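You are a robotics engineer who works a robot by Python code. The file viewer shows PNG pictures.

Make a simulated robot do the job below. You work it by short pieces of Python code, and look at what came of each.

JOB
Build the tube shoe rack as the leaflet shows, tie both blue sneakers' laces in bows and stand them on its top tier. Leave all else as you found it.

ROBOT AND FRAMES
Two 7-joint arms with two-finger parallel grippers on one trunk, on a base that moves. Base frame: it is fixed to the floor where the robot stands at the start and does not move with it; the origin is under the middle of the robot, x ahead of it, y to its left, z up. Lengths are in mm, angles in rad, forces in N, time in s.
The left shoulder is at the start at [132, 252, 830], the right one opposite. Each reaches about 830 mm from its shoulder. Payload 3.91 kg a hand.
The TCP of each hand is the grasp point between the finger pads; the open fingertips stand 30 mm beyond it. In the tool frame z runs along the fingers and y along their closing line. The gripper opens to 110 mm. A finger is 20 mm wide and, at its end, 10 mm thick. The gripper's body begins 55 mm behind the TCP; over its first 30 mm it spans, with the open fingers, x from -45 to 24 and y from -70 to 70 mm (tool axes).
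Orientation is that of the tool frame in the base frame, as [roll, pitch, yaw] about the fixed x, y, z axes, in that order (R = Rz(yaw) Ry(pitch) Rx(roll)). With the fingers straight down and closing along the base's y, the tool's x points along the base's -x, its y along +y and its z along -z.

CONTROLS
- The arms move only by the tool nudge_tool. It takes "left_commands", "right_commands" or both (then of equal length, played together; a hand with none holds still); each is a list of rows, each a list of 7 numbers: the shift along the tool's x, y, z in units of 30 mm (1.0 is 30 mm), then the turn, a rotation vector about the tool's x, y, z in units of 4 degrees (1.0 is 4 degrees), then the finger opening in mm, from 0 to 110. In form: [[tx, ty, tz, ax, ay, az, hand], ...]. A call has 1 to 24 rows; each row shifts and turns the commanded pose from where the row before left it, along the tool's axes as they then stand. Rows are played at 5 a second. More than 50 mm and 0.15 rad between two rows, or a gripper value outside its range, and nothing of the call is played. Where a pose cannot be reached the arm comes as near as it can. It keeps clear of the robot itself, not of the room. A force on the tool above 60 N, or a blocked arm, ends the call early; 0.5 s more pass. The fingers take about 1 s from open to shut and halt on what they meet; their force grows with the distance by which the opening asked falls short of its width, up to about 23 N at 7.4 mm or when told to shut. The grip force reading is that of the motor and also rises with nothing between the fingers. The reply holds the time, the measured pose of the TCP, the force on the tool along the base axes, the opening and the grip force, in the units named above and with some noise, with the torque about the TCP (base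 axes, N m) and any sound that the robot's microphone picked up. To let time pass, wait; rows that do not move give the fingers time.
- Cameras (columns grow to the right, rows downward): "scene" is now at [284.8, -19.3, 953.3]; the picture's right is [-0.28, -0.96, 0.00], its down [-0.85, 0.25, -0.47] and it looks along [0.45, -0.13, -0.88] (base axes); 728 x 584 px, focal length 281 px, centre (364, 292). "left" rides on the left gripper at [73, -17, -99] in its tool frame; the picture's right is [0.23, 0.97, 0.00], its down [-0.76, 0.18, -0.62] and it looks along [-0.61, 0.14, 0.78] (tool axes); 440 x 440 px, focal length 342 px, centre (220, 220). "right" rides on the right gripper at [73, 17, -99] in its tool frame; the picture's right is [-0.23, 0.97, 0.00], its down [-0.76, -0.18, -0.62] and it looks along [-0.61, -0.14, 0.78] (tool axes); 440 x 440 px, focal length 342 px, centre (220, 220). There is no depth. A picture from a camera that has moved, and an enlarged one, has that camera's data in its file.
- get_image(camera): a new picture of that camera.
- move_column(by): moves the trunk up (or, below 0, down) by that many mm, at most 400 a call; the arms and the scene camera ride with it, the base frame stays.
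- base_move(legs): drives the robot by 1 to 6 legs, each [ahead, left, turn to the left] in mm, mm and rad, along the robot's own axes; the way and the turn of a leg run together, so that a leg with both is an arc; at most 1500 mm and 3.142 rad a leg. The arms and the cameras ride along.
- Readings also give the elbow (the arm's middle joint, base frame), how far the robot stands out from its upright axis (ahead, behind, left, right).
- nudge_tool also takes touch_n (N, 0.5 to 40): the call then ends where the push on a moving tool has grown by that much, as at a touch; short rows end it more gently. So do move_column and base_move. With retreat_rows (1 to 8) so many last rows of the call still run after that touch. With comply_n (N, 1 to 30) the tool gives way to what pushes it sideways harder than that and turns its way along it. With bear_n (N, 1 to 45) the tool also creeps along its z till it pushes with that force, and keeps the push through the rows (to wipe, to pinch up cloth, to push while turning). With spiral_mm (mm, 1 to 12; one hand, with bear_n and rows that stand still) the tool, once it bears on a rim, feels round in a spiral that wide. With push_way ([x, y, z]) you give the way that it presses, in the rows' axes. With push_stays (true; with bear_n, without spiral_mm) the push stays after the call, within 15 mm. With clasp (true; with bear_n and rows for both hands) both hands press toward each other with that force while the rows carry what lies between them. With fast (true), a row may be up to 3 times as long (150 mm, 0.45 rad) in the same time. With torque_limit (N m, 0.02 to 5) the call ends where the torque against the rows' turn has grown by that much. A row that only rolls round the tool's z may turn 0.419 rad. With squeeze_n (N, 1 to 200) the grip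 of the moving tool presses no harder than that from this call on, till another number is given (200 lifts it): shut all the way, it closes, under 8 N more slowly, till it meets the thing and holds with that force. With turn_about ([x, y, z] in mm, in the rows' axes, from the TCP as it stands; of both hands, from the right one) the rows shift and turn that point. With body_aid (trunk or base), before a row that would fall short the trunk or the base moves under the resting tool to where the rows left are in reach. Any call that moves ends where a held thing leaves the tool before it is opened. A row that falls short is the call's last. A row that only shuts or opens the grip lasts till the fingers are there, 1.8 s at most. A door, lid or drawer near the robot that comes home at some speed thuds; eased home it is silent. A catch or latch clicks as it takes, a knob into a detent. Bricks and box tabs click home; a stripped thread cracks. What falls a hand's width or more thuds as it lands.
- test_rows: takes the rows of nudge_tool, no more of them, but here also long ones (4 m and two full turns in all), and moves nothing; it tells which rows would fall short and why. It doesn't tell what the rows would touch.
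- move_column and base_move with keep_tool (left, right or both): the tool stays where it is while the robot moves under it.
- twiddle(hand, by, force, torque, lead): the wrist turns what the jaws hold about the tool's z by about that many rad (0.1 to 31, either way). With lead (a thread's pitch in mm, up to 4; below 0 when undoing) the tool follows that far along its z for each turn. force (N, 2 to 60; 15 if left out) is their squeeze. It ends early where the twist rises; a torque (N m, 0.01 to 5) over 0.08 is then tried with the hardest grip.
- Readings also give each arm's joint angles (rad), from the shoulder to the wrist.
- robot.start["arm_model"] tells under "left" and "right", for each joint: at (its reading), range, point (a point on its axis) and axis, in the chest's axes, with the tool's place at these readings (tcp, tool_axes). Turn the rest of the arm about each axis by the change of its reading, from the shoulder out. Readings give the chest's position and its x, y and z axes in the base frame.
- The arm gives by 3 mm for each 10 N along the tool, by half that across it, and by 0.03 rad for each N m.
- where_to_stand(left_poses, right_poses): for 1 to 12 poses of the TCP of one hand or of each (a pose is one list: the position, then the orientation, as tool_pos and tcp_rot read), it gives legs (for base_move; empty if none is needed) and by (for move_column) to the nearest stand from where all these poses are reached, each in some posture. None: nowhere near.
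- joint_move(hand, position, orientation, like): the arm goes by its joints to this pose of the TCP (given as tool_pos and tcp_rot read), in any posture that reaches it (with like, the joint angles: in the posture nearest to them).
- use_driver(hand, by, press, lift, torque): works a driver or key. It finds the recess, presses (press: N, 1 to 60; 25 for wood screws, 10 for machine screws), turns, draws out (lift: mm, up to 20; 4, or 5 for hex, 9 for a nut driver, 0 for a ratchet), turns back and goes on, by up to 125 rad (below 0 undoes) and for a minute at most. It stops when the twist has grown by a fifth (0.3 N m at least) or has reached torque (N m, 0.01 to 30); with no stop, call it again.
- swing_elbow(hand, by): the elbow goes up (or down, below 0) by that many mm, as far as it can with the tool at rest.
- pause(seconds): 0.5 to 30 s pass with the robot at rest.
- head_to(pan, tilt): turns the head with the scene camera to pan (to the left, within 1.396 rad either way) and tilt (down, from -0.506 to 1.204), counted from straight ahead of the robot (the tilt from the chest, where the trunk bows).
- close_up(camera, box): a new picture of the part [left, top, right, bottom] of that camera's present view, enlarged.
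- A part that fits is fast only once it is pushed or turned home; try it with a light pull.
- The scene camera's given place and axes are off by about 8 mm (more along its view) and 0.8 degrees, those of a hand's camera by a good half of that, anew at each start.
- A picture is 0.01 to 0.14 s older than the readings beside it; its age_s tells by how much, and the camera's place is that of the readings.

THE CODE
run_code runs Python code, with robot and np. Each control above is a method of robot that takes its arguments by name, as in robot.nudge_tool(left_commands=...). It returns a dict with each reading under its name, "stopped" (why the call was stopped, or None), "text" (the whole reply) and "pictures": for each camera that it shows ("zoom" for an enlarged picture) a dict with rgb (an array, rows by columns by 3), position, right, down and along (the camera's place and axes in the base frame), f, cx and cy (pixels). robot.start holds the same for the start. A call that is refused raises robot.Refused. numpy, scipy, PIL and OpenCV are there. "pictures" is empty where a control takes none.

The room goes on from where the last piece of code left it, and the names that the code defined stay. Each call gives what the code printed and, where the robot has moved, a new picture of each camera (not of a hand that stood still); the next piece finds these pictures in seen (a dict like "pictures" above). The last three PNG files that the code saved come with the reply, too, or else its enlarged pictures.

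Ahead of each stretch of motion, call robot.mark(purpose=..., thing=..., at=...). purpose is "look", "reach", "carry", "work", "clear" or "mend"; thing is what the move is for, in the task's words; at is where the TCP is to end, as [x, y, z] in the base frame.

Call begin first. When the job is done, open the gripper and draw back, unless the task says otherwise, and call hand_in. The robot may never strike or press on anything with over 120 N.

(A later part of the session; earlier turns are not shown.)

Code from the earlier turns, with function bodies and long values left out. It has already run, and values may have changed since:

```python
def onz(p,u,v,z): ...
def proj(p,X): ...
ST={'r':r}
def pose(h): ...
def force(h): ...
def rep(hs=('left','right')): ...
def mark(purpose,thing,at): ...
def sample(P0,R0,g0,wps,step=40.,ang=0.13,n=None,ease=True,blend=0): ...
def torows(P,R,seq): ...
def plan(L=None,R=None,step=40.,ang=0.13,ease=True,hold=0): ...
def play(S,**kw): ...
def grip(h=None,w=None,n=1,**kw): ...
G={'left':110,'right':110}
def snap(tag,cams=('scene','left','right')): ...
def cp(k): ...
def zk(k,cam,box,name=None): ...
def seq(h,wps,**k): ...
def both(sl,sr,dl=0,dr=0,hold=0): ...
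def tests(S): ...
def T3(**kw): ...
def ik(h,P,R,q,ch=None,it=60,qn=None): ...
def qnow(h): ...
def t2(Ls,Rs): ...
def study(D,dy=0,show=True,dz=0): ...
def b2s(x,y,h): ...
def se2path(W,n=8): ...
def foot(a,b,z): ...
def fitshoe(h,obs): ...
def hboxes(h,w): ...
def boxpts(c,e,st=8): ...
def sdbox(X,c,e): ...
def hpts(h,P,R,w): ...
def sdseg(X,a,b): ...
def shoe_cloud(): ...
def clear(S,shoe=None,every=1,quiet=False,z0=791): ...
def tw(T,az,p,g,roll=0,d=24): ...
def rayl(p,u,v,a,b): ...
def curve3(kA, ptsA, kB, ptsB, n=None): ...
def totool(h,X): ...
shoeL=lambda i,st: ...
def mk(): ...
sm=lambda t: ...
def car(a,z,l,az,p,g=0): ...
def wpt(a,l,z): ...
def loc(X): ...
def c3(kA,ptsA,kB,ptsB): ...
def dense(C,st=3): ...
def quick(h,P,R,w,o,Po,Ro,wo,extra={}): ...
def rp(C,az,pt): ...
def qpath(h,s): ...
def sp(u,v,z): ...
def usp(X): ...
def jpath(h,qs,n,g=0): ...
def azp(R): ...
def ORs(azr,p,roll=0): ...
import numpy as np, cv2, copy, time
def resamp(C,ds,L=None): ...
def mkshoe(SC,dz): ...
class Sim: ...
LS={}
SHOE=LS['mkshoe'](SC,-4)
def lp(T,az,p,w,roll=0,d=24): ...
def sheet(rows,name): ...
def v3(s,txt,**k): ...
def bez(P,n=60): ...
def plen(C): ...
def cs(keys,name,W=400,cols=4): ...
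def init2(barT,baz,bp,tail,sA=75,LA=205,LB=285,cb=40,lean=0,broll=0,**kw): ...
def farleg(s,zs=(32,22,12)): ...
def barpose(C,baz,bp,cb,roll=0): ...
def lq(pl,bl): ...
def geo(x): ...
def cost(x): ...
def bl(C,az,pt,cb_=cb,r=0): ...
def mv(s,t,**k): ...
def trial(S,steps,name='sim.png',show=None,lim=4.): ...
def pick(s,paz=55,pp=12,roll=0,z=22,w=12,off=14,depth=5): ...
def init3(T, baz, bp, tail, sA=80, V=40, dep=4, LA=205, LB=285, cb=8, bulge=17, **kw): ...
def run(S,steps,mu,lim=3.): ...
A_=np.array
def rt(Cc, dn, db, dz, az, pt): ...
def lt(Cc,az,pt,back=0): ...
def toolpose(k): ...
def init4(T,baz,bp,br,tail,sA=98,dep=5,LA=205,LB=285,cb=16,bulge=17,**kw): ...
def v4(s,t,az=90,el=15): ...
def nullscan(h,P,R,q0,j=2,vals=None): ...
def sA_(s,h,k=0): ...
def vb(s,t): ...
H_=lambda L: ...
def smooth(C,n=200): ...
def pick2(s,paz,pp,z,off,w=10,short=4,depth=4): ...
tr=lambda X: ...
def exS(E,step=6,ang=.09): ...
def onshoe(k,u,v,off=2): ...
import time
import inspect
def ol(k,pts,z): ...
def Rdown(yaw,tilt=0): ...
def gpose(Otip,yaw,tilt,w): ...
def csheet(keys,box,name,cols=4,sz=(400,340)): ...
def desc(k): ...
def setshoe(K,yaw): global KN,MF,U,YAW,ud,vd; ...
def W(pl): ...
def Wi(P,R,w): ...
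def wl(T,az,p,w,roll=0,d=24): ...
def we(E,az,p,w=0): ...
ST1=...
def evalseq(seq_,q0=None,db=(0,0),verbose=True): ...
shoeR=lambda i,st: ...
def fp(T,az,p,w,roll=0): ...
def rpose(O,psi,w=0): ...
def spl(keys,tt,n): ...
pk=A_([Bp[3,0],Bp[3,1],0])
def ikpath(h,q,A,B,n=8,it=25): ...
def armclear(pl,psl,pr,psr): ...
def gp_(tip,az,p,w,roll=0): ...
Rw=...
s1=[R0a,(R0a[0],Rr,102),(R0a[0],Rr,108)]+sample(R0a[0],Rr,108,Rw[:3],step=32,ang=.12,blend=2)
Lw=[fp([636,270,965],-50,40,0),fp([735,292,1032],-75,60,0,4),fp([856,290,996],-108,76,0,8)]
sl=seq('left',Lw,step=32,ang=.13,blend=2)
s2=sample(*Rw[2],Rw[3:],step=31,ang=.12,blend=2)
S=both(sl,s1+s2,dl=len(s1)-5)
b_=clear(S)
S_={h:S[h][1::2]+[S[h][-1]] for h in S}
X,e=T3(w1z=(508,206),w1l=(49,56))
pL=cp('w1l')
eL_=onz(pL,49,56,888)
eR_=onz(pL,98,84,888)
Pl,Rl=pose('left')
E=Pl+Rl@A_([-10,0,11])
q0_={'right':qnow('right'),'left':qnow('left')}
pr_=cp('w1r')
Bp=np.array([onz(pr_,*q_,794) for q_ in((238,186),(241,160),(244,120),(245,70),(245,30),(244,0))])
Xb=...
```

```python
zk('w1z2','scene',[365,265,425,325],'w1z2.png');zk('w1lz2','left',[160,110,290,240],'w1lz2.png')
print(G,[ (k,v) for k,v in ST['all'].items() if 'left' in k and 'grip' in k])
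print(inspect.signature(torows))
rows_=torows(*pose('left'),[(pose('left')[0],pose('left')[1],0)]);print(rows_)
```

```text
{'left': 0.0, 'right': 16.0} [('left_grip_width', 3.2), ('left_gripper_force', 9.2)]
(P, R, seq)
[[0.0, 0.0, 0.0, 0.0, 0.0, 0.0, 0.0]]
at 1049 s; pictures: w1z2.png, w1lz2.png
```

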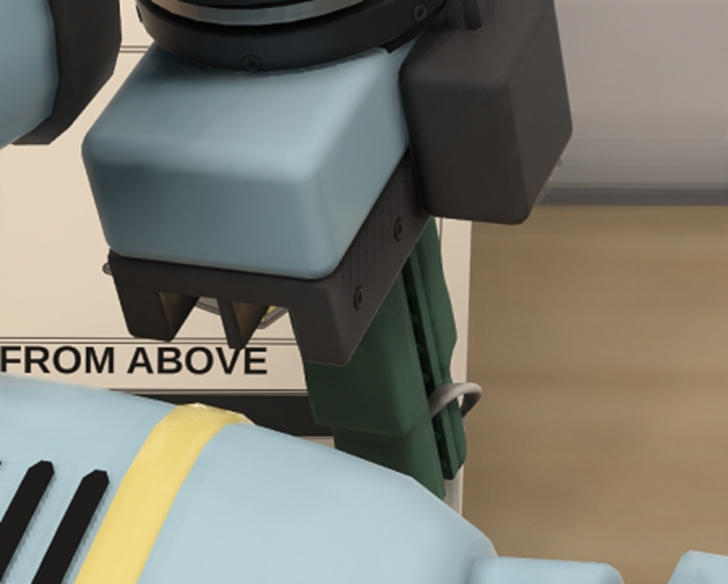

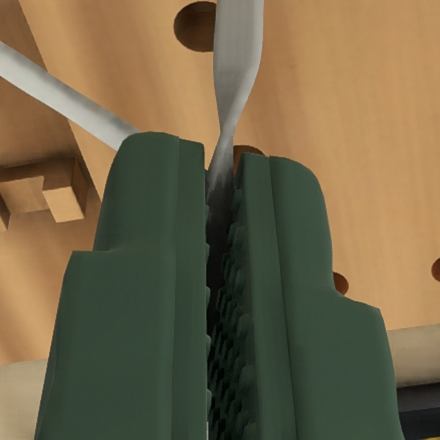

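```python
Pr,Rr=pose('right')
for c_ in((10,7.85,30),(10,-7.85,30),(-10,7.85,30),(-10,-7.85,30)): print(c_,np.round(proj(cp('w1rz'),Pr+Rr@A_(c_))))
Bp=np.array([onz(cp('w1rz'),*q_,795) for q_ in((236,332),(243,280),(248,230),(249,170),(251,100),(251,40),(249,0))]);print(Bp.round(1),np.cumsum(np.linalg.norm(np.diff(Bp,axis=0),axis=1)).round())
print([totool('right',x).round(1).tolist() for x in Bp])
Lf=(*pose('left'),3);_,_,psl=ik('left',Lf[0],Lf[1],qnow('left'))
for az,p in((55,84),(55,88),(60,86)):
    pp_=fp([764,501,798],az,p,16);q,e,psr=ikpath('right',qnow('right'),(Pr,Rr),pp_,n=4,it=40)
    print(az,p,quick('right',*pp_,'left',*Lf)['shoe'],round(e,1),q.round(2),np.round(armclear(Lf,psl,pp_,psr)))
```

```text
(10, 7.85, 30) [251. 249.]
(10, -7.85, 30) [176. 265.]
(-10, 7.85, 30) [267. 330.]
(-10, -7.85, 30) [198. 343.]
[[792.6 535.  795. ]
 [780.3 521.4 795. ]
 [770.3 509.8 795. ]
 [760.8 497.  795. ]
 [751.3 484.4 795. ]
 [744.5 474.9 795. ]
 [740.7 468.9 795. ]] [18. 34. 50. 65. 77. 84.]
[[-28.9, -1.7, 61.3], [-11.6, 3.4, 57.8], [2.9, 7.3, 54.8], [18.2, 10.2, 51.7], [33.4, 13.3, 48.6], [44.7, 15.2, 46.3], [51.6, 16.0, 44.9]]
55 84 52.8 0.3 [ 1.32 -0.26 -1.76  0.82  1.28 -1.15  0.22] [123.  54.  45.]
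55 88 56.5 0.0 [ 1.32 -0.34 -1.75  0.67  1.33 -1.21  0.14] [124.  59.  39.]
60 86 56.0 0.6 [ 1.32 -0.3  -1.76  0.75  1.32 -1.17  0.09] [121.  55.  42.]
at 1049 s; pictures: none, as the robot has not moved
```

```python
CMD={}
Tp=A_([760.8,499.3,0])
r=play(plan(R=[fp(Tp+[0,0,807],55,85,16)],step=9,ang=.06))
r=play(plan(R=[fp(Tp+[0,0,794],55,85,16)],step=2.5,ease=False),touch_n=3);rep()
CMD={}
snap('w2',('right',));zk('w2rz','right',[140,20,320,200],'w2rz.png')
```

```text
left P [ 856.44  293.58 1020.2 ] z [-0.071, -0.228, -0.971] y [0.898, -0.438, 0.037] F [-1.25 -0.09 -1.2 ] T [0.02, 0.05, -0.01] w 3.2 gf 9.1 q [1.5, -0.13, -1.18, 0.8, 1.31, -1.56, -1.17]
right P [758.13 499.61 818.6 ] z [0.046, 0.075, -0.996] y [-0.821, 0.571, 0.006] F [ 0.2  -0.75 -1.1 ] T [0.0, 0.0, -0.01] w 15.7 gf 0.0 q [1.31, -0.27, -1.75, 0.82, 1.28, -1.16, 0.22]
t 1052.1 stopped None []
at 1052 s; pictures: scene, right, w2rz.png
```

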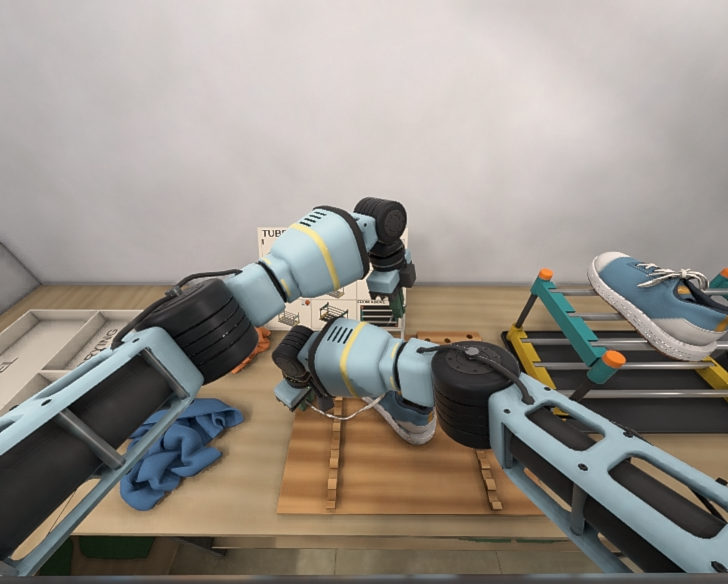

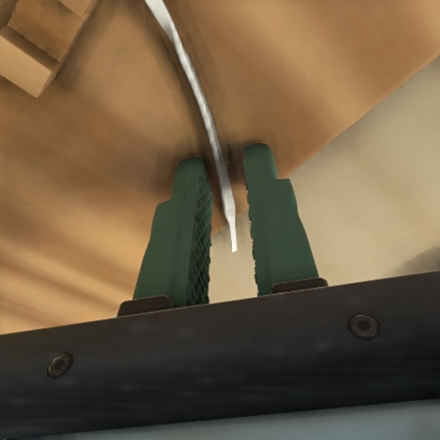

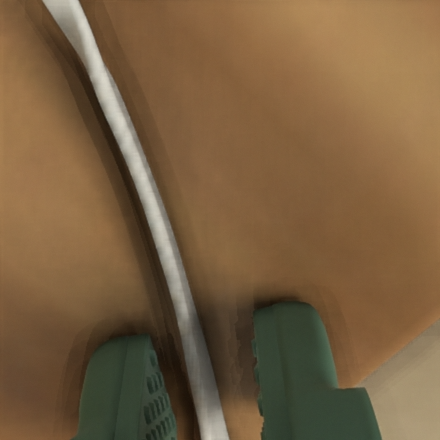

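```python
r=play(plan(R=[fp(Tp+[0,0,789.5],55,85,16)],step=1.5,ease=False),touch_n=3);rep()
CMD={}
r=grip('right',0);rep()
snap('w3',('right',));zk('w3rz','right',[150,80,310,260],'w3rz.png')
```

```text
STOPPED: stopped in row 3 (right hand): the force on the tool changed by as much as was asked; the commanded pose now lies on the row's line, as far along as the tool got
left P [ 856.35  293.4  1020.3 ] z [-0.071, -0.228, -0.971] y [0.898, -0.438, 0.037] F [-0.73  0.56 -1.2 ] T [0.0, 0.01, -0.02] w 3.2 gf 8.9 q [1.5, -0.13, -1.18, 0.8, 1.31, -1.56, -1.17]
right P [758.18 499.48 818.6 ] z [0.046, 0.075, -0.996] y [-0.82, 0.572, 0.006] F [-0.13 -0.27 -0.2 ] T [0.03, -0.03, -0.01] w 15.7 gf 0.0 q [1.31, -0.27, -1.75, 0.82, 1.27, -1.16, 0.22]
t 1053.1 stopped stopped in row 3 (right hand): the force on the tool changed by as much as was asked; the commanded pose now lies on the row's line, as far along as the tool got []
left P [ 856.48  293.67 1020.3 ] z [-0.071, -0.228, -0.971] y [0.898, -0.438, 0.037] F [-0.53 -0.2  -0.3 ] T [0.03, 0.04, -0.01] w 3.2 gf 9.1 q [1.5, -0.13, -1.18, 0.8, 1.31, -1.56, -1.17]
right P [757.19 499.71 818.6 ] z [0.046, 0.075, -0.996] y [-0.82, 0.572, 0.006] F [-0.09  0.04 -0.5 ] T [-0.02, -0.02, 0.02] w 2.7 gf 23.0 q [1.31, -0.27, -1.75, 0.81, 1.27, -1.16, 0.22]
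t 1053.7 stopped None []
at 1055 s; pictures: scene, right, w3rz.png
```

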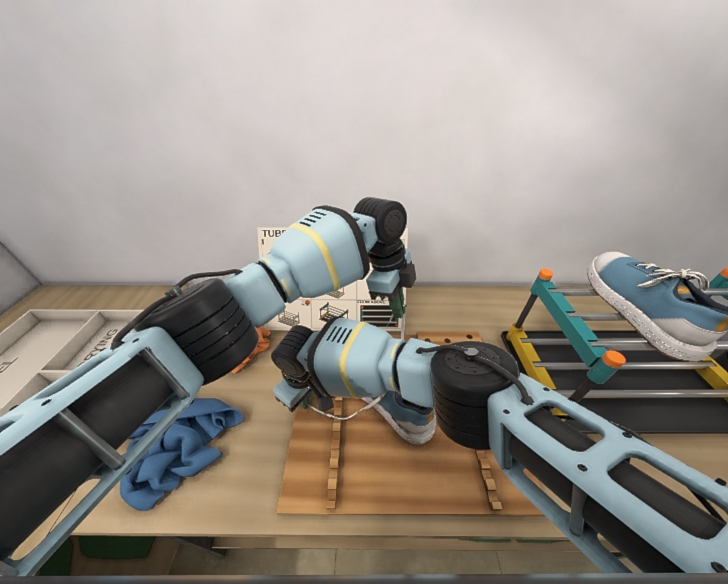

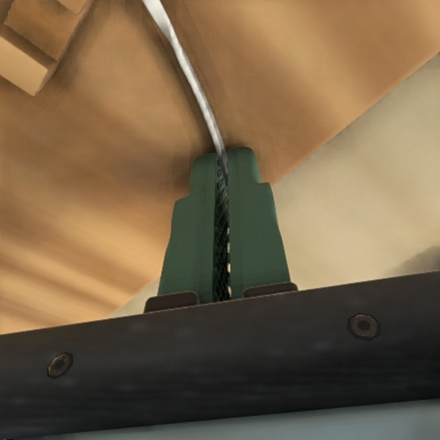

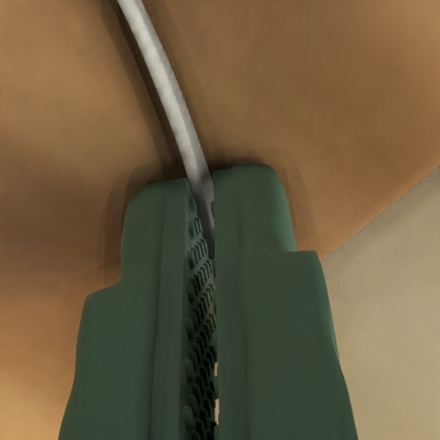

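```python
def init1(TB,TLp,LA=186,LB=245,azB=91,pB=10,EI=45000.,mu=2.):
    PB_,RB_,_=lp(TB,azB,pB,3.);PL_,RL_,_=lp(*TLp,3.)
    tB=lambda *a:PB_+RB_@A_(a,float);tL=lambda *a:PL_+RL_@A_(a,float)
    for k in np.arange(5,120,1.):
        c=np.vstack([bez([[-14,0,-5],[-20,0,25],tB(50,0,30+k),tB(-8,0,30+k*.7)]),bez([tB(-8,0,30+k*.7),tB(-32,0,25+k*.5),tB(-26,0,2),tB(-10,0,11)])[1:]])
        if plen(c)>=LA: break
    A=LS['resamp'](np.vstack([c,[tB(10,0,23)],[tB(58,0,48)]]),3,plen(c)+23+52)
    for k in np.arange(0,150,2.):
        c2=bez([[14,0,-5],[16,-10-k*.5,25],tL(30+k*.3,0,27+k*.6),tL(10,0,27)])
        if plen(c2)>=LB: break
    B=LS['resamp'](np.vstack([c2,[tL(-10,0,27)],[tL(-46,0,30)]]),3,plen(c2)+55)
    s=LS['Sim']([A,B],SHOE,EI=EI,mu=mu);s.hand={'right':(PB_,RB_,3.),'left':(PL_,RL_,3.)};s.h0=dict(s.hand);s.grab('right');s.grab('left');s.l0=0
    return s
def v1(s,t): return [s.view(0,5,cen=(0,0,60),txt=t,sc=1.4,W=330),s.view(0,89,cen=(0,0,60),txt='top',sc=1.4,W=330),s.view(90,5,cen=(0,0,60),txt='from +u',sc=1.4,W=330),s.view(180,10,cen=(0,0,60),txt='from far',sc=1.4,W=330)]
t0=time.time()
s=init1((-52,9,98),((0,-110,150),-69,55));s.relax(60);rows=[v1(s,'0')];print(s.n,s.att.keys(),s.T,time.time()-t0)
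for i,L in enumerate([((2,-20,170),-74,68),((3,50,150),-76,74),((3,66,122),-76,76),((3,58,76),-76,78)]):
    print(s.move(left=lp(*L,3),dmax=1.5,its=5))
    if i>=2: rows.append(v1(s,str(i)))
s.move(left=lp((3,58,76),-76,78,14),dmax=1);s.move(left=lp((-5,66,130),-76,78,14),dmax=1.5,its=5);s.relax(60);rows.append(v1(s,'rel'));print(time.time()-t0)
S1d=s.cp();sheet(rows,'sim.png')
B=s.x[s.off[1]:];j=B[:,2].argmax();print(j*3,B[j].round(),[ (k*3,B[k].round().tolist()) for k in range(j,len(B),5)])
```

```text
[88, 89] dict_keys(['right', 'left']) [np.float64(0.0023646044661927417), np.float64(0.004738116934489792)] 3.560061454772949
('ok', array([0.  , 0.03]))
('ok', array([0.04, 0.15]))
('ok', array([0.02, 1.  ]))
('ok', array([0.03, 5.14]))
17.346495389938354
150 [-13.   9. 121.] [(150, [-13.0, 9.0, 121.0]), (165, [-14.0, 23.0, 118.0]), (180, [-15.0, 34.0, 108.0]), (195, [-15.0, 41.0, 94.0]), (210, [-15.0, 45.0, 80.0]), (225, [-16.0, 48.0, 65.0]), (240, [-16.0, 51.0, 51.0]), (255, [-16.0, 53.0, 36.0])]
at 1055 s; pictures: sim.png
```

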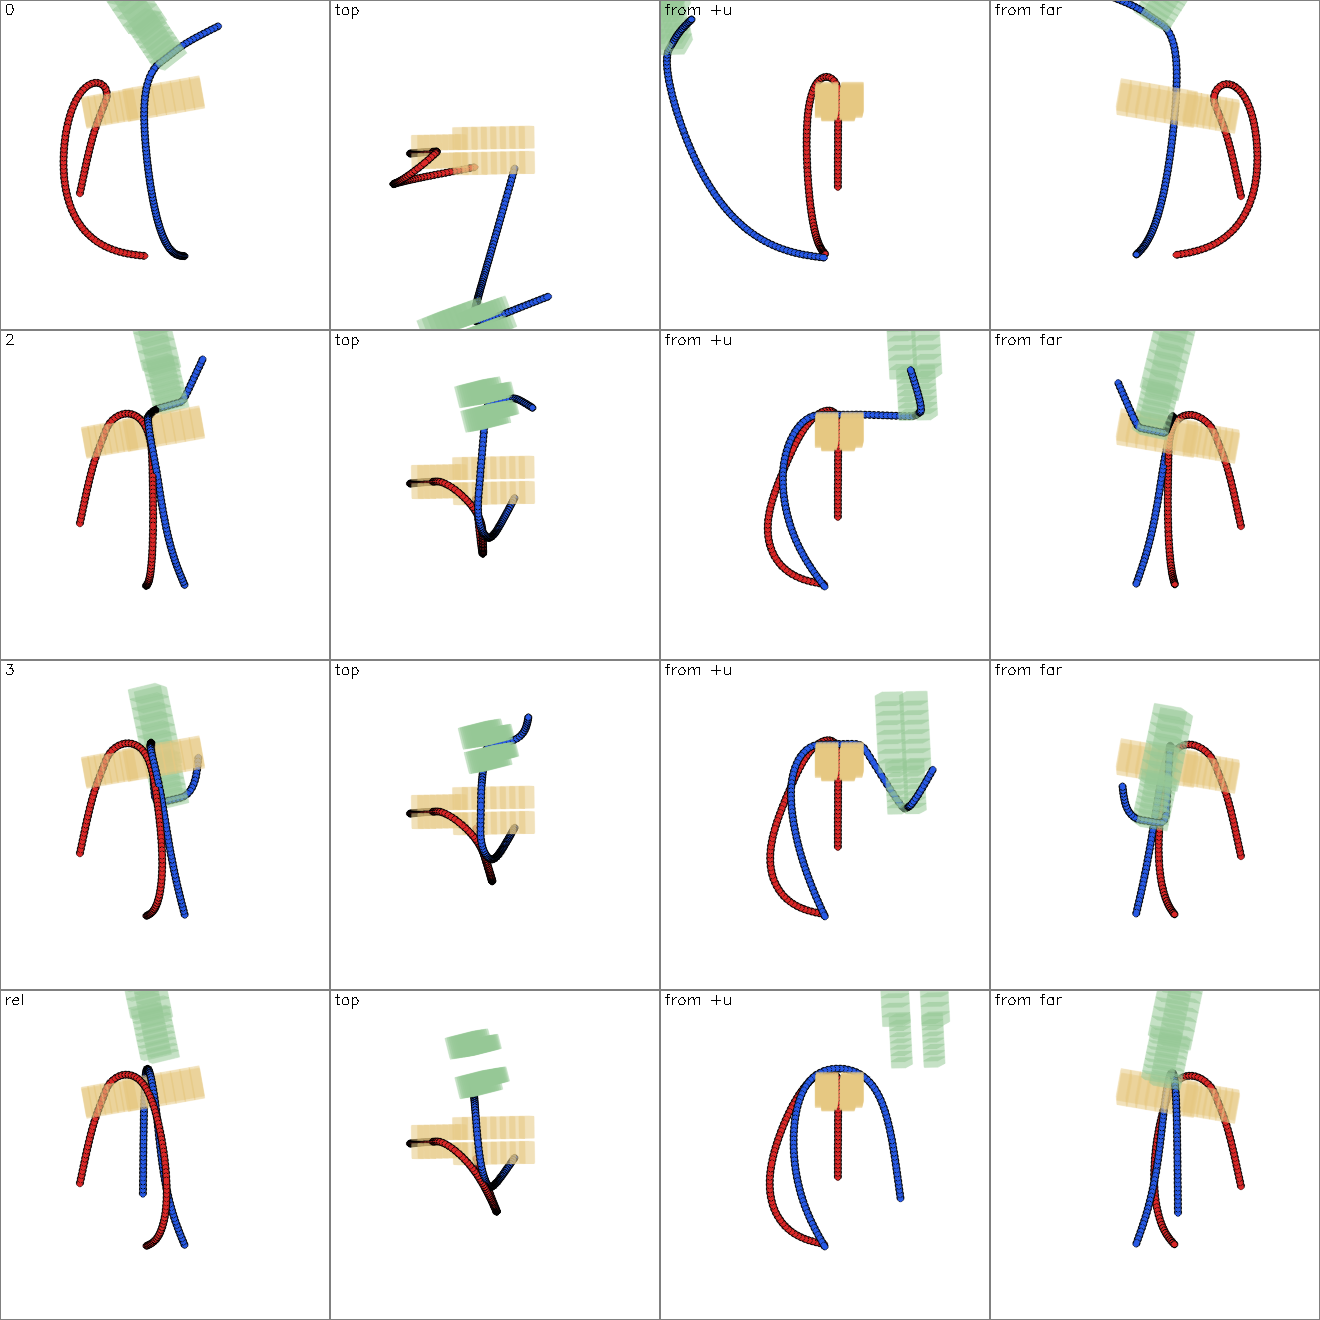

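```python
CMD={}
def tS(S):
    N=len(next(iter(S.values())));k=(N+23)//24
    tests({h:S[h][k-1::k][:23]+[S[h][-1]] for h in S} if k>1 else S)
def Ts(s_): return np.array([usp(P+24*R[:,2]) for P,R,w in s_])
Rw=[fp([748,500,845],58,80,0),fp([660,470,890],68,64,0),fp([618,360,990],92,54,0),wl((0,-118,152),-69,55,0)]
Lw=[fp([828,278,1000],-84,48,0,4),wl((-55,9,112),91,10,0)]
sr=seq('right',Rw,step=26,ang=.1,blend=2);sl=seq('left',Lw,step=20,ang=.11,blend=2);print(len(sr),len(sl))
S=both(sl,sr,dl=9);print(len(S['left']));clear(S);tS(S)
print([round(np.linalg.norm(sp(-14,0,-6)-(l[0]+l[1]@A_([-10,0,11])))) for l in sl])
print([round(np.linalg.norm(sp(14,0,-6)-(l[0]+l[1]@A_([10,0,27])))) for l in sr])
print([np.round((sp(-14,0,-6)-l[0])@l[1]).tolist() for l in sl[::2]])
print(qpath('right',S['right'])[0][-1].round(2),qpath('left',S['left'])[0][-1].round(2),qpath('left',S['left'])[1][3].round())
```

```text
20 16
25
arms 14.3@2  | fingers 99.6@24 lfinb/tipb | hand-arm 47.5@1 lbody | hands 45.7@24 lbody/tipb | l_armz 97.5@24  | l_bench 130.2@24 cam | l_jmarg 28.1@8  | l_shoe 57.1@24 cam | l_tipbench 196.2@12 tipb | l_tipshoe 106.3@17 tipb | r_armz 171.8@0  | r_bench 92.5@0 body | r_jmarg 17.4@0  | r_shoe 60.4@0 body | r_tipbench 9.9@0 tipb | r_tipshoe 89.2@0 finb | rack 53.5@0 rtipb
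every row is in reach
[148, 147, 146, 144, 143, 142, 141, 140, 139, 138, 137, 137, 136, 135, 134, 134]
[202, 193, 185, 179, 176, 177, 177, 166, 159, 155, 156, 160, 167, 162, 159, 161, 166, 175, 187, 193]
[[-2.0, -83.0, 134.0], [31.0, -82.0, 124.0], [60.0, -75.0, 111.0], [84.0, -64.0, 95.0], [102.0, -57.0, 71.0], [114.0, -46.0, 48.0], [121.0, -31.0, 26.0], [123.0, -14.0, 8.0]]
[ 1.72  0.98 -1.63  2.03  2.03 -1.14 -1.01] [ 0.54  0.13 -0.77  1.82  0.36 -0.58  0.02] [466. 639. 947.]
at 1058 s; pictures: scene
```

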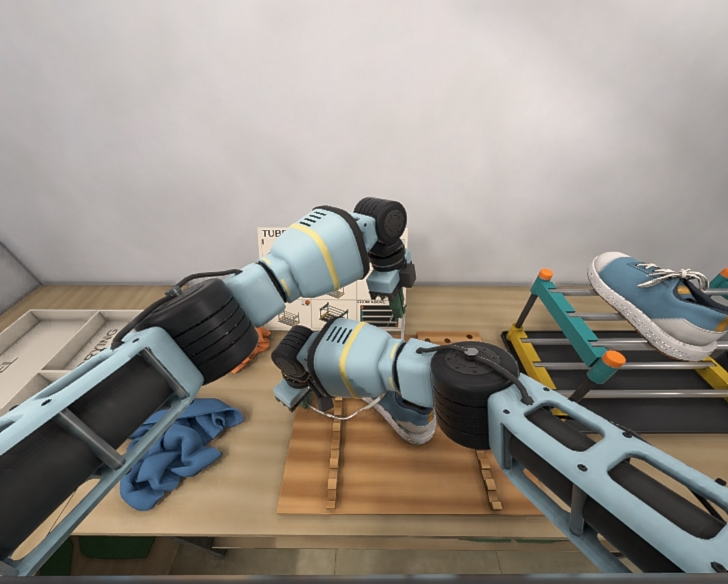

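```python
Rw=[fp([742,497,832],58,78,0),fp([678,468,885],66,64,0),fp([618,360,992],92,54,0),wl((0,-118,152),-69,55,0)]
sr=seq('right',Rw,step=26,ang=.1,blend=2)
S=both(sl,sr,dl=8);print(len(S['left']));b_=clear(S)
assert b_['arms'][0]>12 and b_['hands'][0]>25
mark('work','right sneaker laces, starting knot',Rw[-1][0])
r=play(S,squeeze_n=200);rep()
snap('w4');zk('w4z','scene',[320,290,480,450],'w4z.png');zk('w4lz','left',[100,0,340,240],'w4lz.png');zk('w4rz','right',[60,0,400,300],'w4rz.png')
```

```text
24
arms 28.7@2  | fingers 99.6@23 lfinb/tipb | hand-arm 49.0@1 lbody | hands 45.7@23 lbody/tipb | l_armz 97.5@23  | l_bench 130.2@23 cam | l_jmarg 28.1@7  | l_shoe 57.1@23 cam | l_tipbench 196.2@11 tipb | l_tipshoe 106.3@16 tipb | r_armz 170.4@0  | r_bench 91.0@0 body | r_jmarg 19.7@0  | r_shoe 58.9@0 body | r_tipbench 8.8@0 tipb | r_tipshoe 89.4@0 finb | rack 52.2@0 rtipb
left P [ 788.01  281.47 1010.9 ] z [0.647, -0.742, -0.175] y [0.754, 0.657, -0.0] F [-0.1   0.27  0.  ] T [0.01, 0.02, 0.01] w 3.2 gf 8.8 q [0.53, 0.11, -0.75, 1.82, 0.36, -0.6, -0.01]
right P [ 674.48  209.09 1065.3 ] z [-0.195, 0.536, -0.821] y [-0.936, -0.353, -0.008] F [-0.8  -0.07  0.8 ] T [0.02, 0.0, 0.03] w 2.7 gf 22.2 q [1.7, 0.98, -1.61, 2.05, 2.01, -1.14, -0.99]
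t 1063.6 stopped None []
at 1067 s; pictures: scene, right, left, w4z.png, w4lz.png, w4rz.png
```

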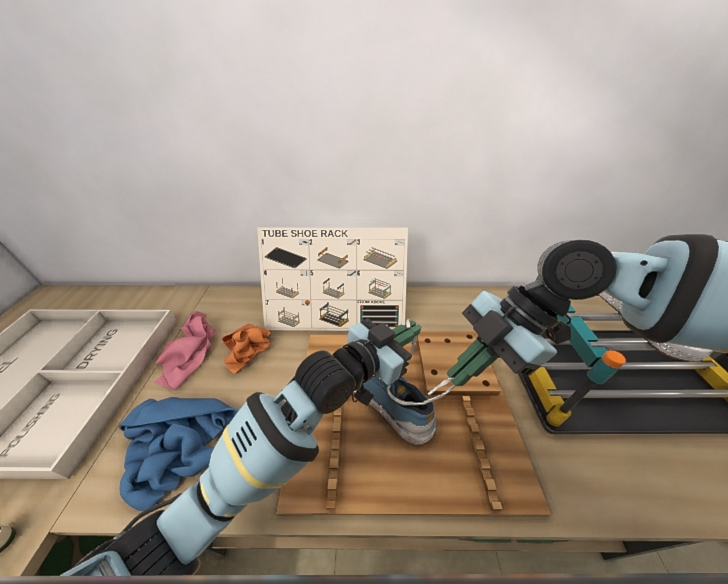

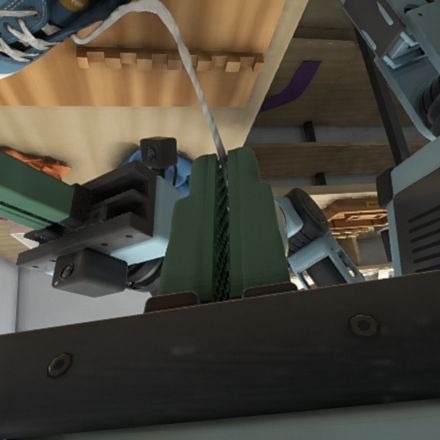

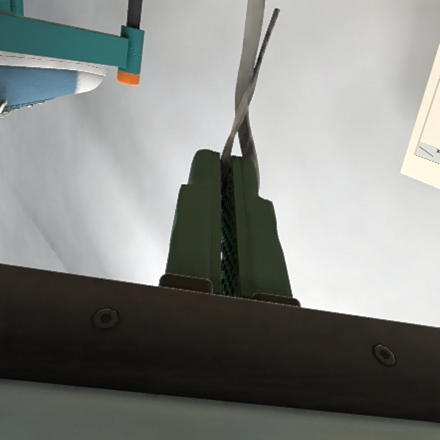

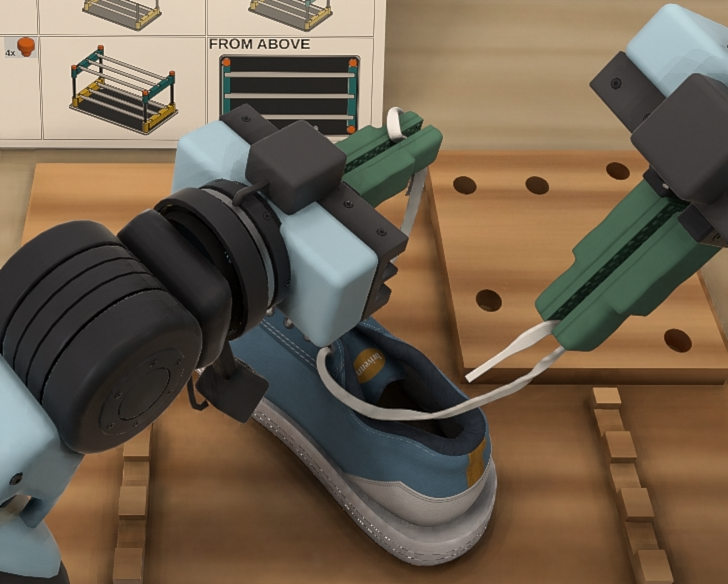

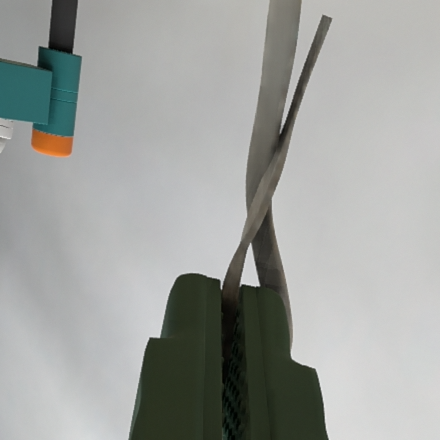

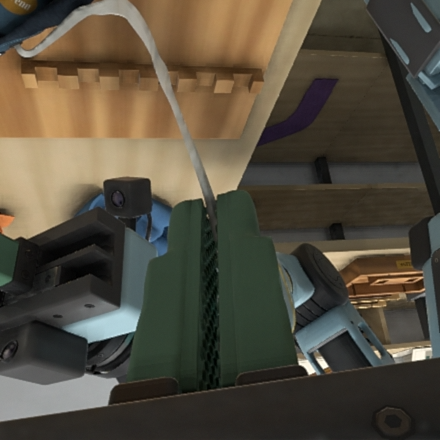

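```python
XA=c3('w4z',[(422,174),(416,192),(410,214)],'w4l',[(257,195),(252,165),(244,125),(243,105),(248,60),(257,0),(262,-50)]);print('A leg',usp(XA).tolist())
print('eyelet',usp(onz(cp('w4z'),326,354,888)),'bar T',Ts([(*pose('left'),0)]),'draper',Ts([(*pose('right'),0)]))
def init1(TB,TLp,LA=186,LB=245,azB=91,pB=10,EI=45000.,mu=2.):
    PB_,RB_,_=lp(TB,azB,pB,3.);PL_,RL_,_=lp(*TLp,3.);sy=np.sign(RB_[1,1])
    tB=lambda x,y,z:PB_+RB_@A_([x,y*sy,z],float);tL=lambda *a:PL_+RL_@A_(a,float)
    for k in np.arange(0,120,1.):
        c=np.vstack([bez([[-14,0,-5],[-20-k*.5,0,20],tB(60,10,32+k),tB(0,14,30)]),bez([tB(0,14,30),tB(-22,15,27),tB(-26,0,6),tB(-10,0,11)])[1:]])
        if plen(c)>=LA: break
    A=LS['resamp'](np.vstack([c,[tB(10,0,23)],[tB(58,0,48)]]),3,plen(c)+23+52)
    for k in np.arange(0,250,2.):
        c2=bez([[14,0,-5],[16,-10-k*.8,5],tL(30+k*.5,0,27+k*.5),tL(10,0,27)])
        if plen(c2)>=LB: break
    B=LS['resamp'](np.vstack([c2,[tL(-10,0,27)],[tL(-46,0,30)]]),3,plen(c2)+55);print(plen(c),plen(c2))
    s=LS['Sim']([A,B],SHOE,EI=EI,mu=mu);s.hand={'right':(PB_,RB_,3.),'left':(PL_,RL_,3.)};s.h0=dict(s.hand);s.grab('right');s.grab('left');s.l0=0
    s.att['right']=(np.r_[s.att['right'][0]],s.att['right'][1]);return s
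def le(E,az,p,w):  # draper pose from the lace's exit on the camera side
    R=lp((0,0,0),az,p,w)[1];return lp(A_(E,float)-10*R[:,0]-3*R[:,2],az,p,w)
t0=time.time()
s=init1((-55,9,112),((0,-118,152),-69,55));s.relax(40);rows=[v1(s,'0')]
DR=[((-6,-45,205),-72,66),((-8,12,208),-74,72),((-8,52,182),-76,75),((-8,74,148),-76,77),((-8,72,112),-76,78),((-8,58,88),-76,78)]
for i,L in enumerate(DR):
    print(s.move(left=le(*L,3),dmax=1.5,its=5))
    if i in(2,5): rows.append(v1(s,str(i)))
s.move(left=le(*DR[-1],14),dmax=1);s.move(left=le((-8,70,150),-76,78,14),dmax=1.5,its=5);s.relax(60);rows.append(v1(s,'rel'));print(time.time()-t0)
S1d=s.cp();sheet(rows,'sim.png')
B=s.x[s.off[1]:];j=B[:,2].argmax();print(j*3,B[j].round(),[ (int(k*3),B[k].round().tolist()) for k in range(j,len(B),5)])
```

```text
res [0.0, 0.2, 0.2]
A leg [[-70.6, 11.1, 71.3], [-64.4, 9.1, 62.1], [-59.2, 7.2, 47.8]]
eyelet [17.3 -3.  -6. ] bar T [[-56.1   9.5 112.7]] draper [[   2.4 -117.8  151.6]]
186.51093213517535 245.31297524890215
('ok', array([0.  , 0.04]))
('ok', array([0.  , 0.01]))
('ok', array([0.  , 0.23]))
('ok', array([0.  , 0.27]))
('ok', array([0. , 0.9]))
('ok', array([0. , 0.6]))
16.74719738960266
177 [-26.  10. 133.] [(177, [-26.0, 10.0, 133.0]), (192, [-25.0, 25.0, 130.0]), (207, [-23.0, 36.0, 120.0]), (222, [-22.0, 42.0, 107.0]), (237, [-21.0, 46.0, 92.0]), (252, [-20.0, 49.0, 77.0]), (267, [-20.0, 51.0, 62.0]), (282, [-20.0, 52.0, 48.0]), (297, [-19.0, 54.0, 33.0])]
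at 1067 s; pictures: sim.png
```

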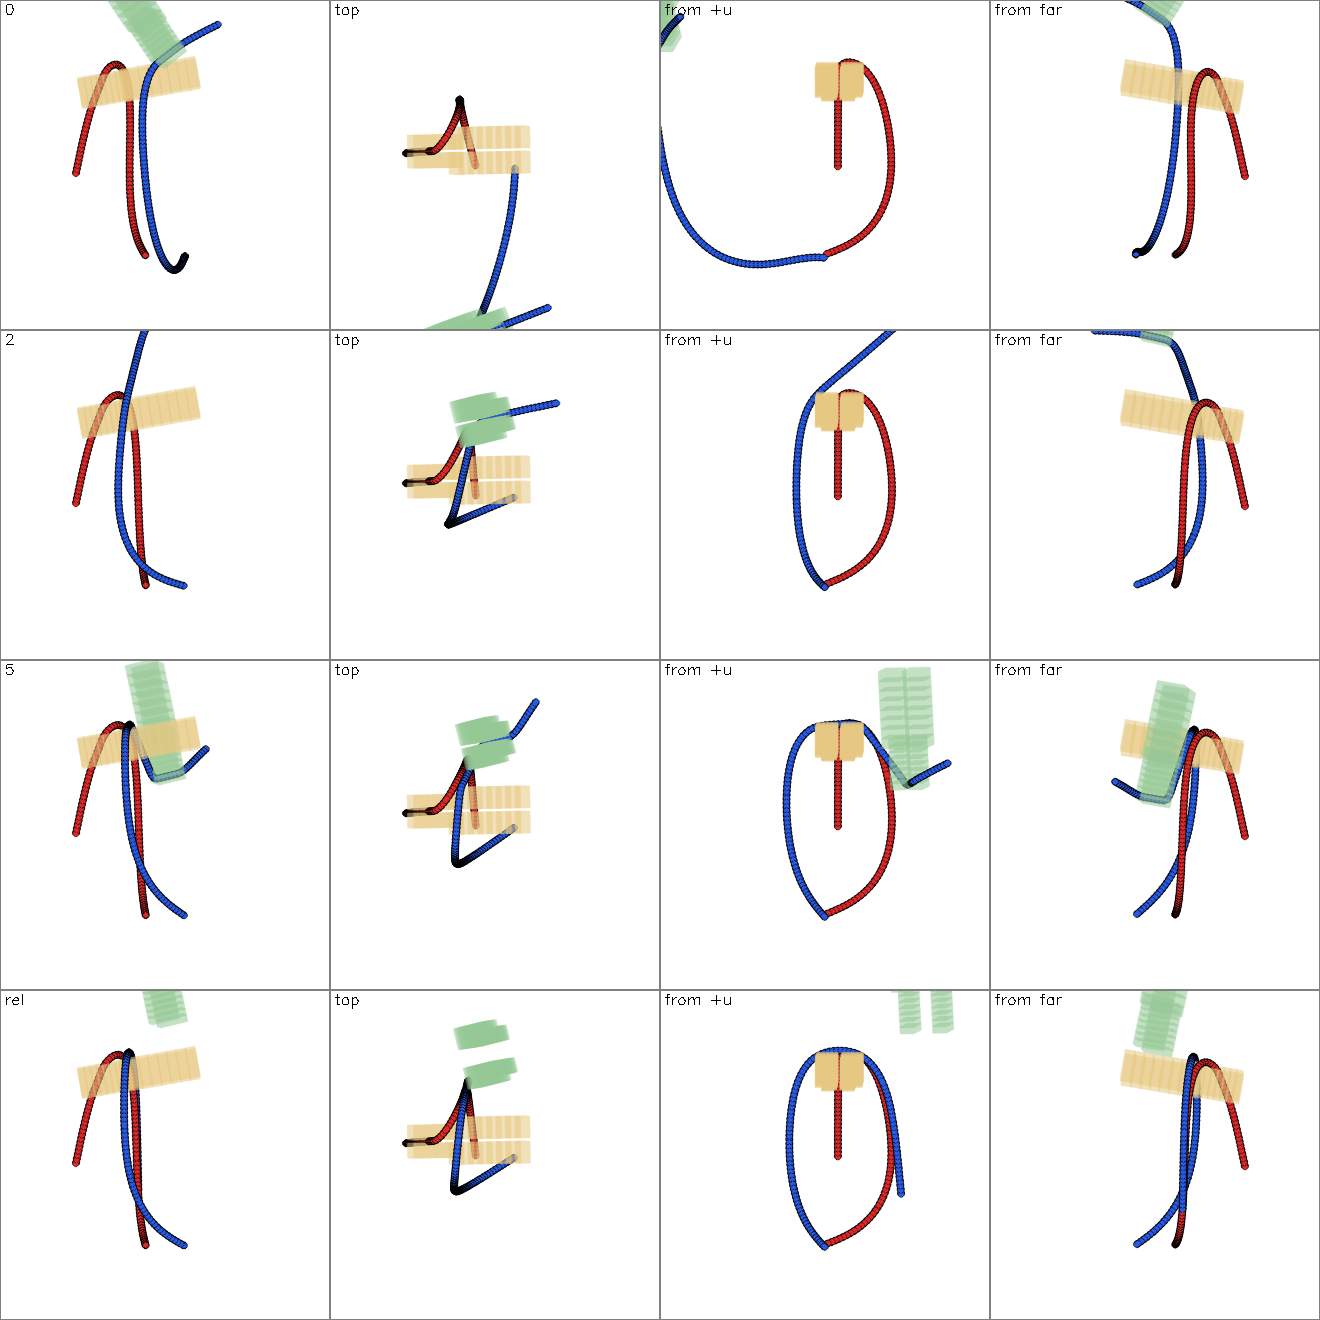

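```python
XB=c3('w4rz',[(28,55),(45,40),(75,15),(105,5),(135,15),(152,45),(170,95),(190,150),(208,195)],'w4z',[(326,354),(322,372),(335,392),(365,410),(400,415),(440,415),(480,400),(520,382),(562,352)])
Pr,Rr=pose('right');path=np.vstack([sp(16,0,-6),XB,Pr+Rr@A_([10,0,27])]);print(usp(path).tolist(),plen(path))
print(plen(np.vstack([path[0],path[2:]])))
print('tail end',totool('right',onz(cp('w4z'),468,380,1040)).round())
```

```text
res [1.0, 0.2, 0.0, 0.2, 0.0, 0.0, 0.0, 0.2, 0.2]
[[16.0, 0.0, -6.0], [18.5, -3.8, -2.8], [24.6, -10.4, -13.9], [23.2, -37.1, -12.7], [13.5, -67.8, 11.5], [-8.0, -100.7, 60.9], [-0.1, -101.6, 69.5], [31.7, -87.1, 63.7], [50.1, -83.4, 82.3], [64.4, -82.4, 100.8], [-3.6, -120.2, 143.4]] 335.6998131044753
331.44225778167004
tail end [-38.   6.  57.]
at 1067 s; pictures: none, as the robot has not moved
```

```python
p=cp('v9z')
for zs in((888,884,845,822,806,801,797,795,794,793),(888,886,860,840,815,803,800,797,794,793)):
    X=np.array([onz(p,*q_,z) for q_,z in zip(((618,215),(592,225),(560,290),(535,325),(490,345),(430,349),(385,335),(360,295),(340,260),(320,240)),zs)]);print(X.round().tolist(),plen(X)+99)
X=c3('v9z',[(592,225),(575,260),(560,290),(535,325),(490,345),(460,348)],'v8r',[(248,84),(290,78),(325,58),(345,52),(375,66),(410,75),(440,85)]);print(X.round())
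print('pad edge to end',np.linalg.norm(A_([792.6,535.0])-A_([759.5,501.4]))+10)
```

```text
[[722.0, 348.0, 888.0], [720.0, 356.0, 884.0], [717.0, 367.0, 845.0], [715.0, 377.0, 822.0], [715.0, 393.0, 806.0], [716.0, 416.0, 801.0], [723.0, 433.0, 797.0], [739.0, 444.0, 795.0], [753.0, 454.0, 794.0], [762.0, 462.0, 793.0]] 289.02786768052994
[[722.0, 348.0, 888.0], [719.0, 356.0, 886.0], [709.0, 367.0, 860.0], [706.0, 376.0, 840.0], [711.0, 393.0, 815.0], [715.0, 416.0, 803.0], [721.0, 433.0, 800.0], [738.0, 444.0, 797.0], [753.0, 454.0, 794.0], [762.0, 462.0, 793.0]] 286.45598520571605
res [0.0, 0.0, 0.0, 0.0, 0.2, 0.2]
[[718. 356. 889.]
 [716. 362. 867.]
 [715. 367. 848.]
 [713. 377. 827.]
 [713. 393. 809.]
 [715. 405. 803.]]
pad edge to end 57.1653474491602
at 1067 s; pictures: none, as the robot has not moved
```

```python
CMD={}
BAR=wl((-44,9,100),91,10,0)
DR=[((-2,-50,195),-72,66),((-1,12,200),-74,72),((-1,52,172),-76,75),((-1,76,140),-76,77),((-1,80,106),-76,78),((-1,66,78),-76,78)]
sr=seq('right',[W(le(*d_,0)) for d_ in DR],step=16,ang=.08,blend=1);sl=seq('left',[BAR],step=5)
S=both(sl,sr);print(len(sr));b_=clear(S);tS(S)
print([quick('right',*S['right'][i],'left',*S['left'][i]) for i in(-8,-5,-3,-1)])
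for ro in(0,20,30):
  for az in(-16,-8):
    pp_=wl((-10,45,46),az,16,14,ro);print(ro,az,quick('right',*pp_,'left',*BAR))
```

```text
21
arms 142.6@20  | fingers 22.8@20 lfina/fina | hand-arm 79.4@20 rbody | hands 4.2@20 rbody/dark | l_armz 92.1@20  | l_bench 118.2@20 cam | l_jmarg 52.1@0  | l_shoe 57.0@0 cam | l_tipbench 192.1@4 tipa | l_tipshoe 95.6@20 tipb | r_armz 337.4@20  | r_bench 258.1@20 body | r_jmarg 47.8@0  | r_shoe 157.5@20 body | r_tipbench 178.1@20 tipb | r_tipshoe 89.0@20 tipa | rack 110.3@4 lcam
every row is in reach
[{'ofing': 49.7, 'obody': 23.2, 'shoe': 172.3}, {'ofing': 43.5, 'obody': 9.0, 'shoe': 140.1}, {'ofing': 36.0, 'obody': 14.0, 'shoe': 111.1}, {'ofing': 24.8, 'obody': 4.4, 'shoe': 89.2}]
0 -16 {'ofing': 14.1, 'obody': 1.1, 'shoe': -11.9}
0 -8 {'ofing': 18.0, 'obody': -7.8, 'shoe': -15.8}
20 -16 {'ofing': 10.5, 'obody': 17.5, 'shoe': 6.1}
20 -8 {'ofing': 13.2, 'obody': 10.6, 'shoe': -6.2}
30 -16 {'ofing': 8.1, 'obody': 27.0, 'shoe': 16.9}
30 -8 {'ofing': 11.2, 'obody': 15.8, 'shoe': 2.9}
at 1071 s; pictures: scene
```

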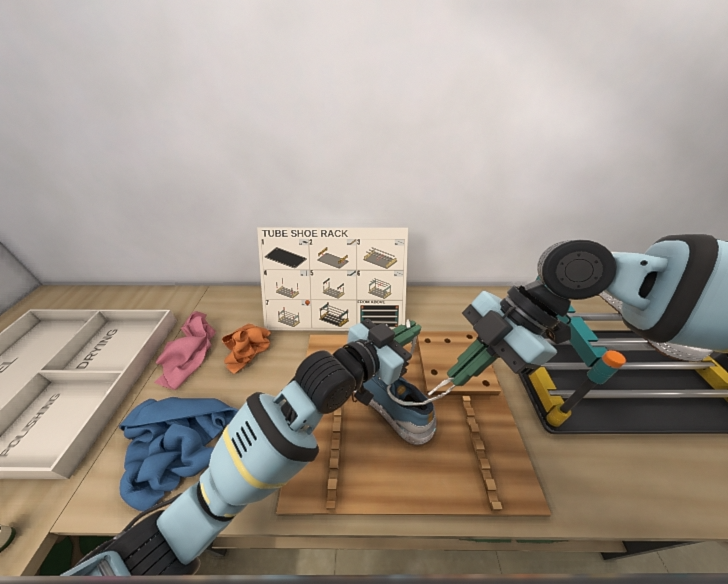

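```python
BAR=wl((-43,9,105),91,10,0)
DR=[((-3,-50,197),-72,64),((-3,12,203),-74,68),((-3,51,175),-76,70),((-3,73,144),-76,70),((-3,77,112),-76,70),((-3,65,86),-76,70)]
sr=seq('right',[W(le(*d_,0)) for d_ in DR],step=16,ang=.08,blend=1);sl=seq('left',[BAR],step=5)
S=both(sl,sr);print(len(sr));b_=clear(S)
assert b_['hands'][0]>10
r=play(S);rep()
snap('w5');zk('w5z','scene',[340,280,460,400],'w5z.png');zk('w5lz','left',[140,0,440,300],'w5lz.png');zk('w5rz','right',[0,0,330,300],'w5rz.png')
```

```text
20
arms 164.6@19  | fingers 20.8@19 rfina/fina | hand-arm 95.3@19 rbody | hands 10.7@15 rtipa/body | l_armz 92.4@19  | l_bench 123.2@19 cam | l_jmarg 52.1@0  | l_shoe 57.6@0 cam | l_tipbench 197.1@4 tipa | l_tipshoe 100.3@4 tipb | r_armz 338.4@19  | r_bench 259.9@19 cam | r_jmarg 48.0@0  | r_shoe 160.8@19 body | r_tipbench 186.2@19 tipb | r_tipshoe 96.6@19 tipa | rack 113.6@0 rarm
left P [ 780.46  289.45 1000.8 ] z [0.649, -0.741, -0.174] y [0.752, 0.659, 0.001] F [ 1.12 -0.19  0.1 ] T [-0.01, 0.0, -0.02] w 3.2 gf 9.2 q [0.5, 0.14, -0.75, 1.85, 0.37, -0.58, -0.02]
right P [ 809.07  338.49 1007.6 ] z [-0.162, 0.301, -0.94] y [-0.884, -0.468, 0.002] F [-0.58 -0.06  1.  ] T [-0.03, 0.0, 0.03] w 2.7 gf 23.6 q [1.7, 0.31, -1.7, 1.32, 1.88, -1.26, -1.12]
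t 1078.8 stopped None []
at 1082 s; pictures: scene, right, left, w5z.png, w5lz.png, w5rz.png
```

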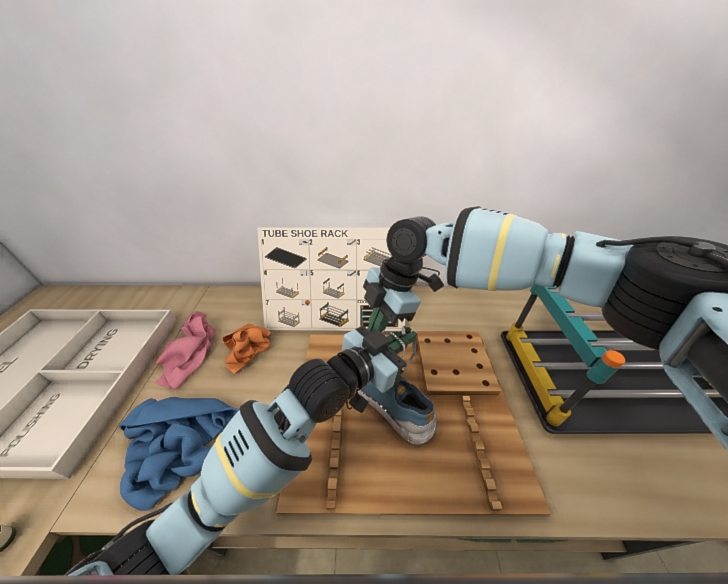

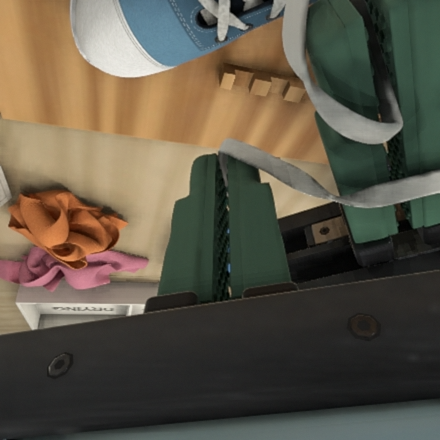

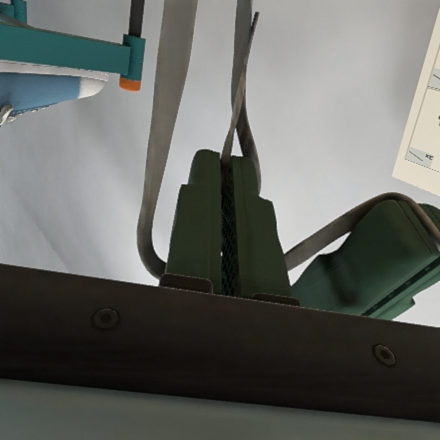

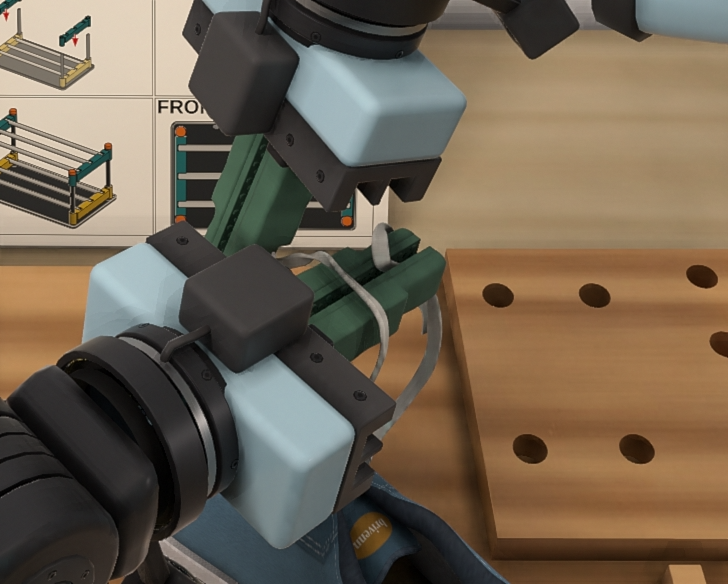

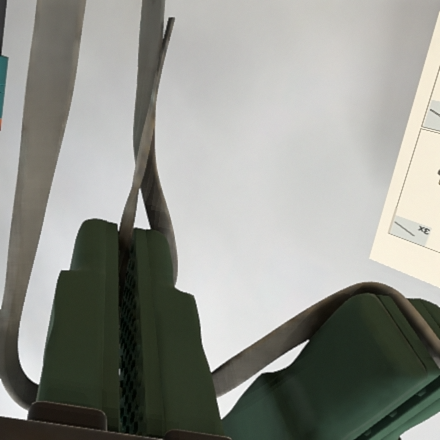

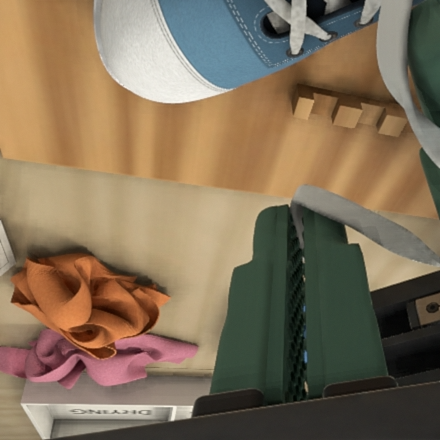

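```python
Pr,Rr=CMD['right'][:2];T0_=usp(Pr+24*Rr[:,2]);print(T0_)
o1=wl(T0_+[0,5,0],-76,70,16)
ws=[wl(T0_+[-2,10,45],-76,70,16),wl((-18,35,178),-62,58,16,6),wl((-42,-45,160),-34,34,16,18),wl((-44,-66,84),-16,18,16,27)]
sr=[(Pr+(o1[0]-Pr)*.5,Rr,9),o1,o1]+sample(*o1,ws,step=20,ang=.11,blend=2)
S={'right':sr};print(len(sr));b_=clear(S);tS(S)
print(qpath('right',sr)[0][-1].round(2),qpath('right',sr)[1][3].round())
print([min(quick('right',*x,'left',*BAR).values()) for x in sr])
```

```text
[ 5.1 67.  92.2]
19
arms 164.5@0  | fingers 18.4@2 lfina/fina | hand-arm 93.4@1 rbody | hands 10.9@5 rtipa/body | r_armz 195.5@18  | r_bench 112.1@18 cam | r_jmarg 41.0@17  | r_shoe 92.1@18 body | r_tipbench 168.9@18 tipa | r_tipshoe 70.5@18 tipa | rack 51.3@17 rarm
every row is in reach
[ 1.16  1.16 -1.58  2.1   1.7   0.03 -1.1 ] [ 462. -181. 1160.]
[17.9, 17.6, 17.6, 17.3, 14.8, 13.9, 19.9, 27.6, 35.1, 38.1, 37.9, 38.6, 43.5, 49.5, 43.2, 41.2, 42.6, 48.3, 51.4]
at 1086 s; pictures: scene
```

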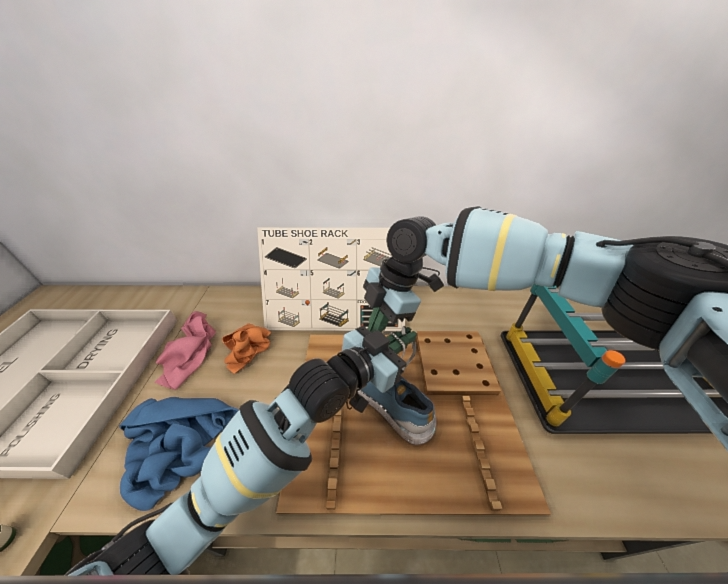

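```python
mark('work','right sneaker inner lace, pass it under',ws[-1][0])
r=play({'right':sr[:6]});rep()
snap('w6');zk('w6z','scene',[340,280,460,400],'w6z.png')
```

```text
left P [ 780.46  289.45 1000.7 ] z [0.649, -0.741, -0.174] y [0.752, 0.659, 0.001] F [ 0.99 -0.24  0.  ] T [-0.03, -0.04, -0.01] w 3.2 gf 8.9 q [0.5, 0.14, -0.75, 1.85, 0.36, -0.58, -0.02]
right P [ 815.03  340.69 1055.5 ] z [-0.16, 0.318, -0.934] y [-0.888, -0.46, -0.004] F [ 0.19 -0.31 -0.7 ] T [-0.01, 0.04, 0.01] w 15.9 gf 0.1 q [1.75, 0.32, -1.63, 1.31, 1.92, -1.34, -1.1]
t 1088.5 stopped None []
at 1091 s; pictures: scene, right, w6z.png
```

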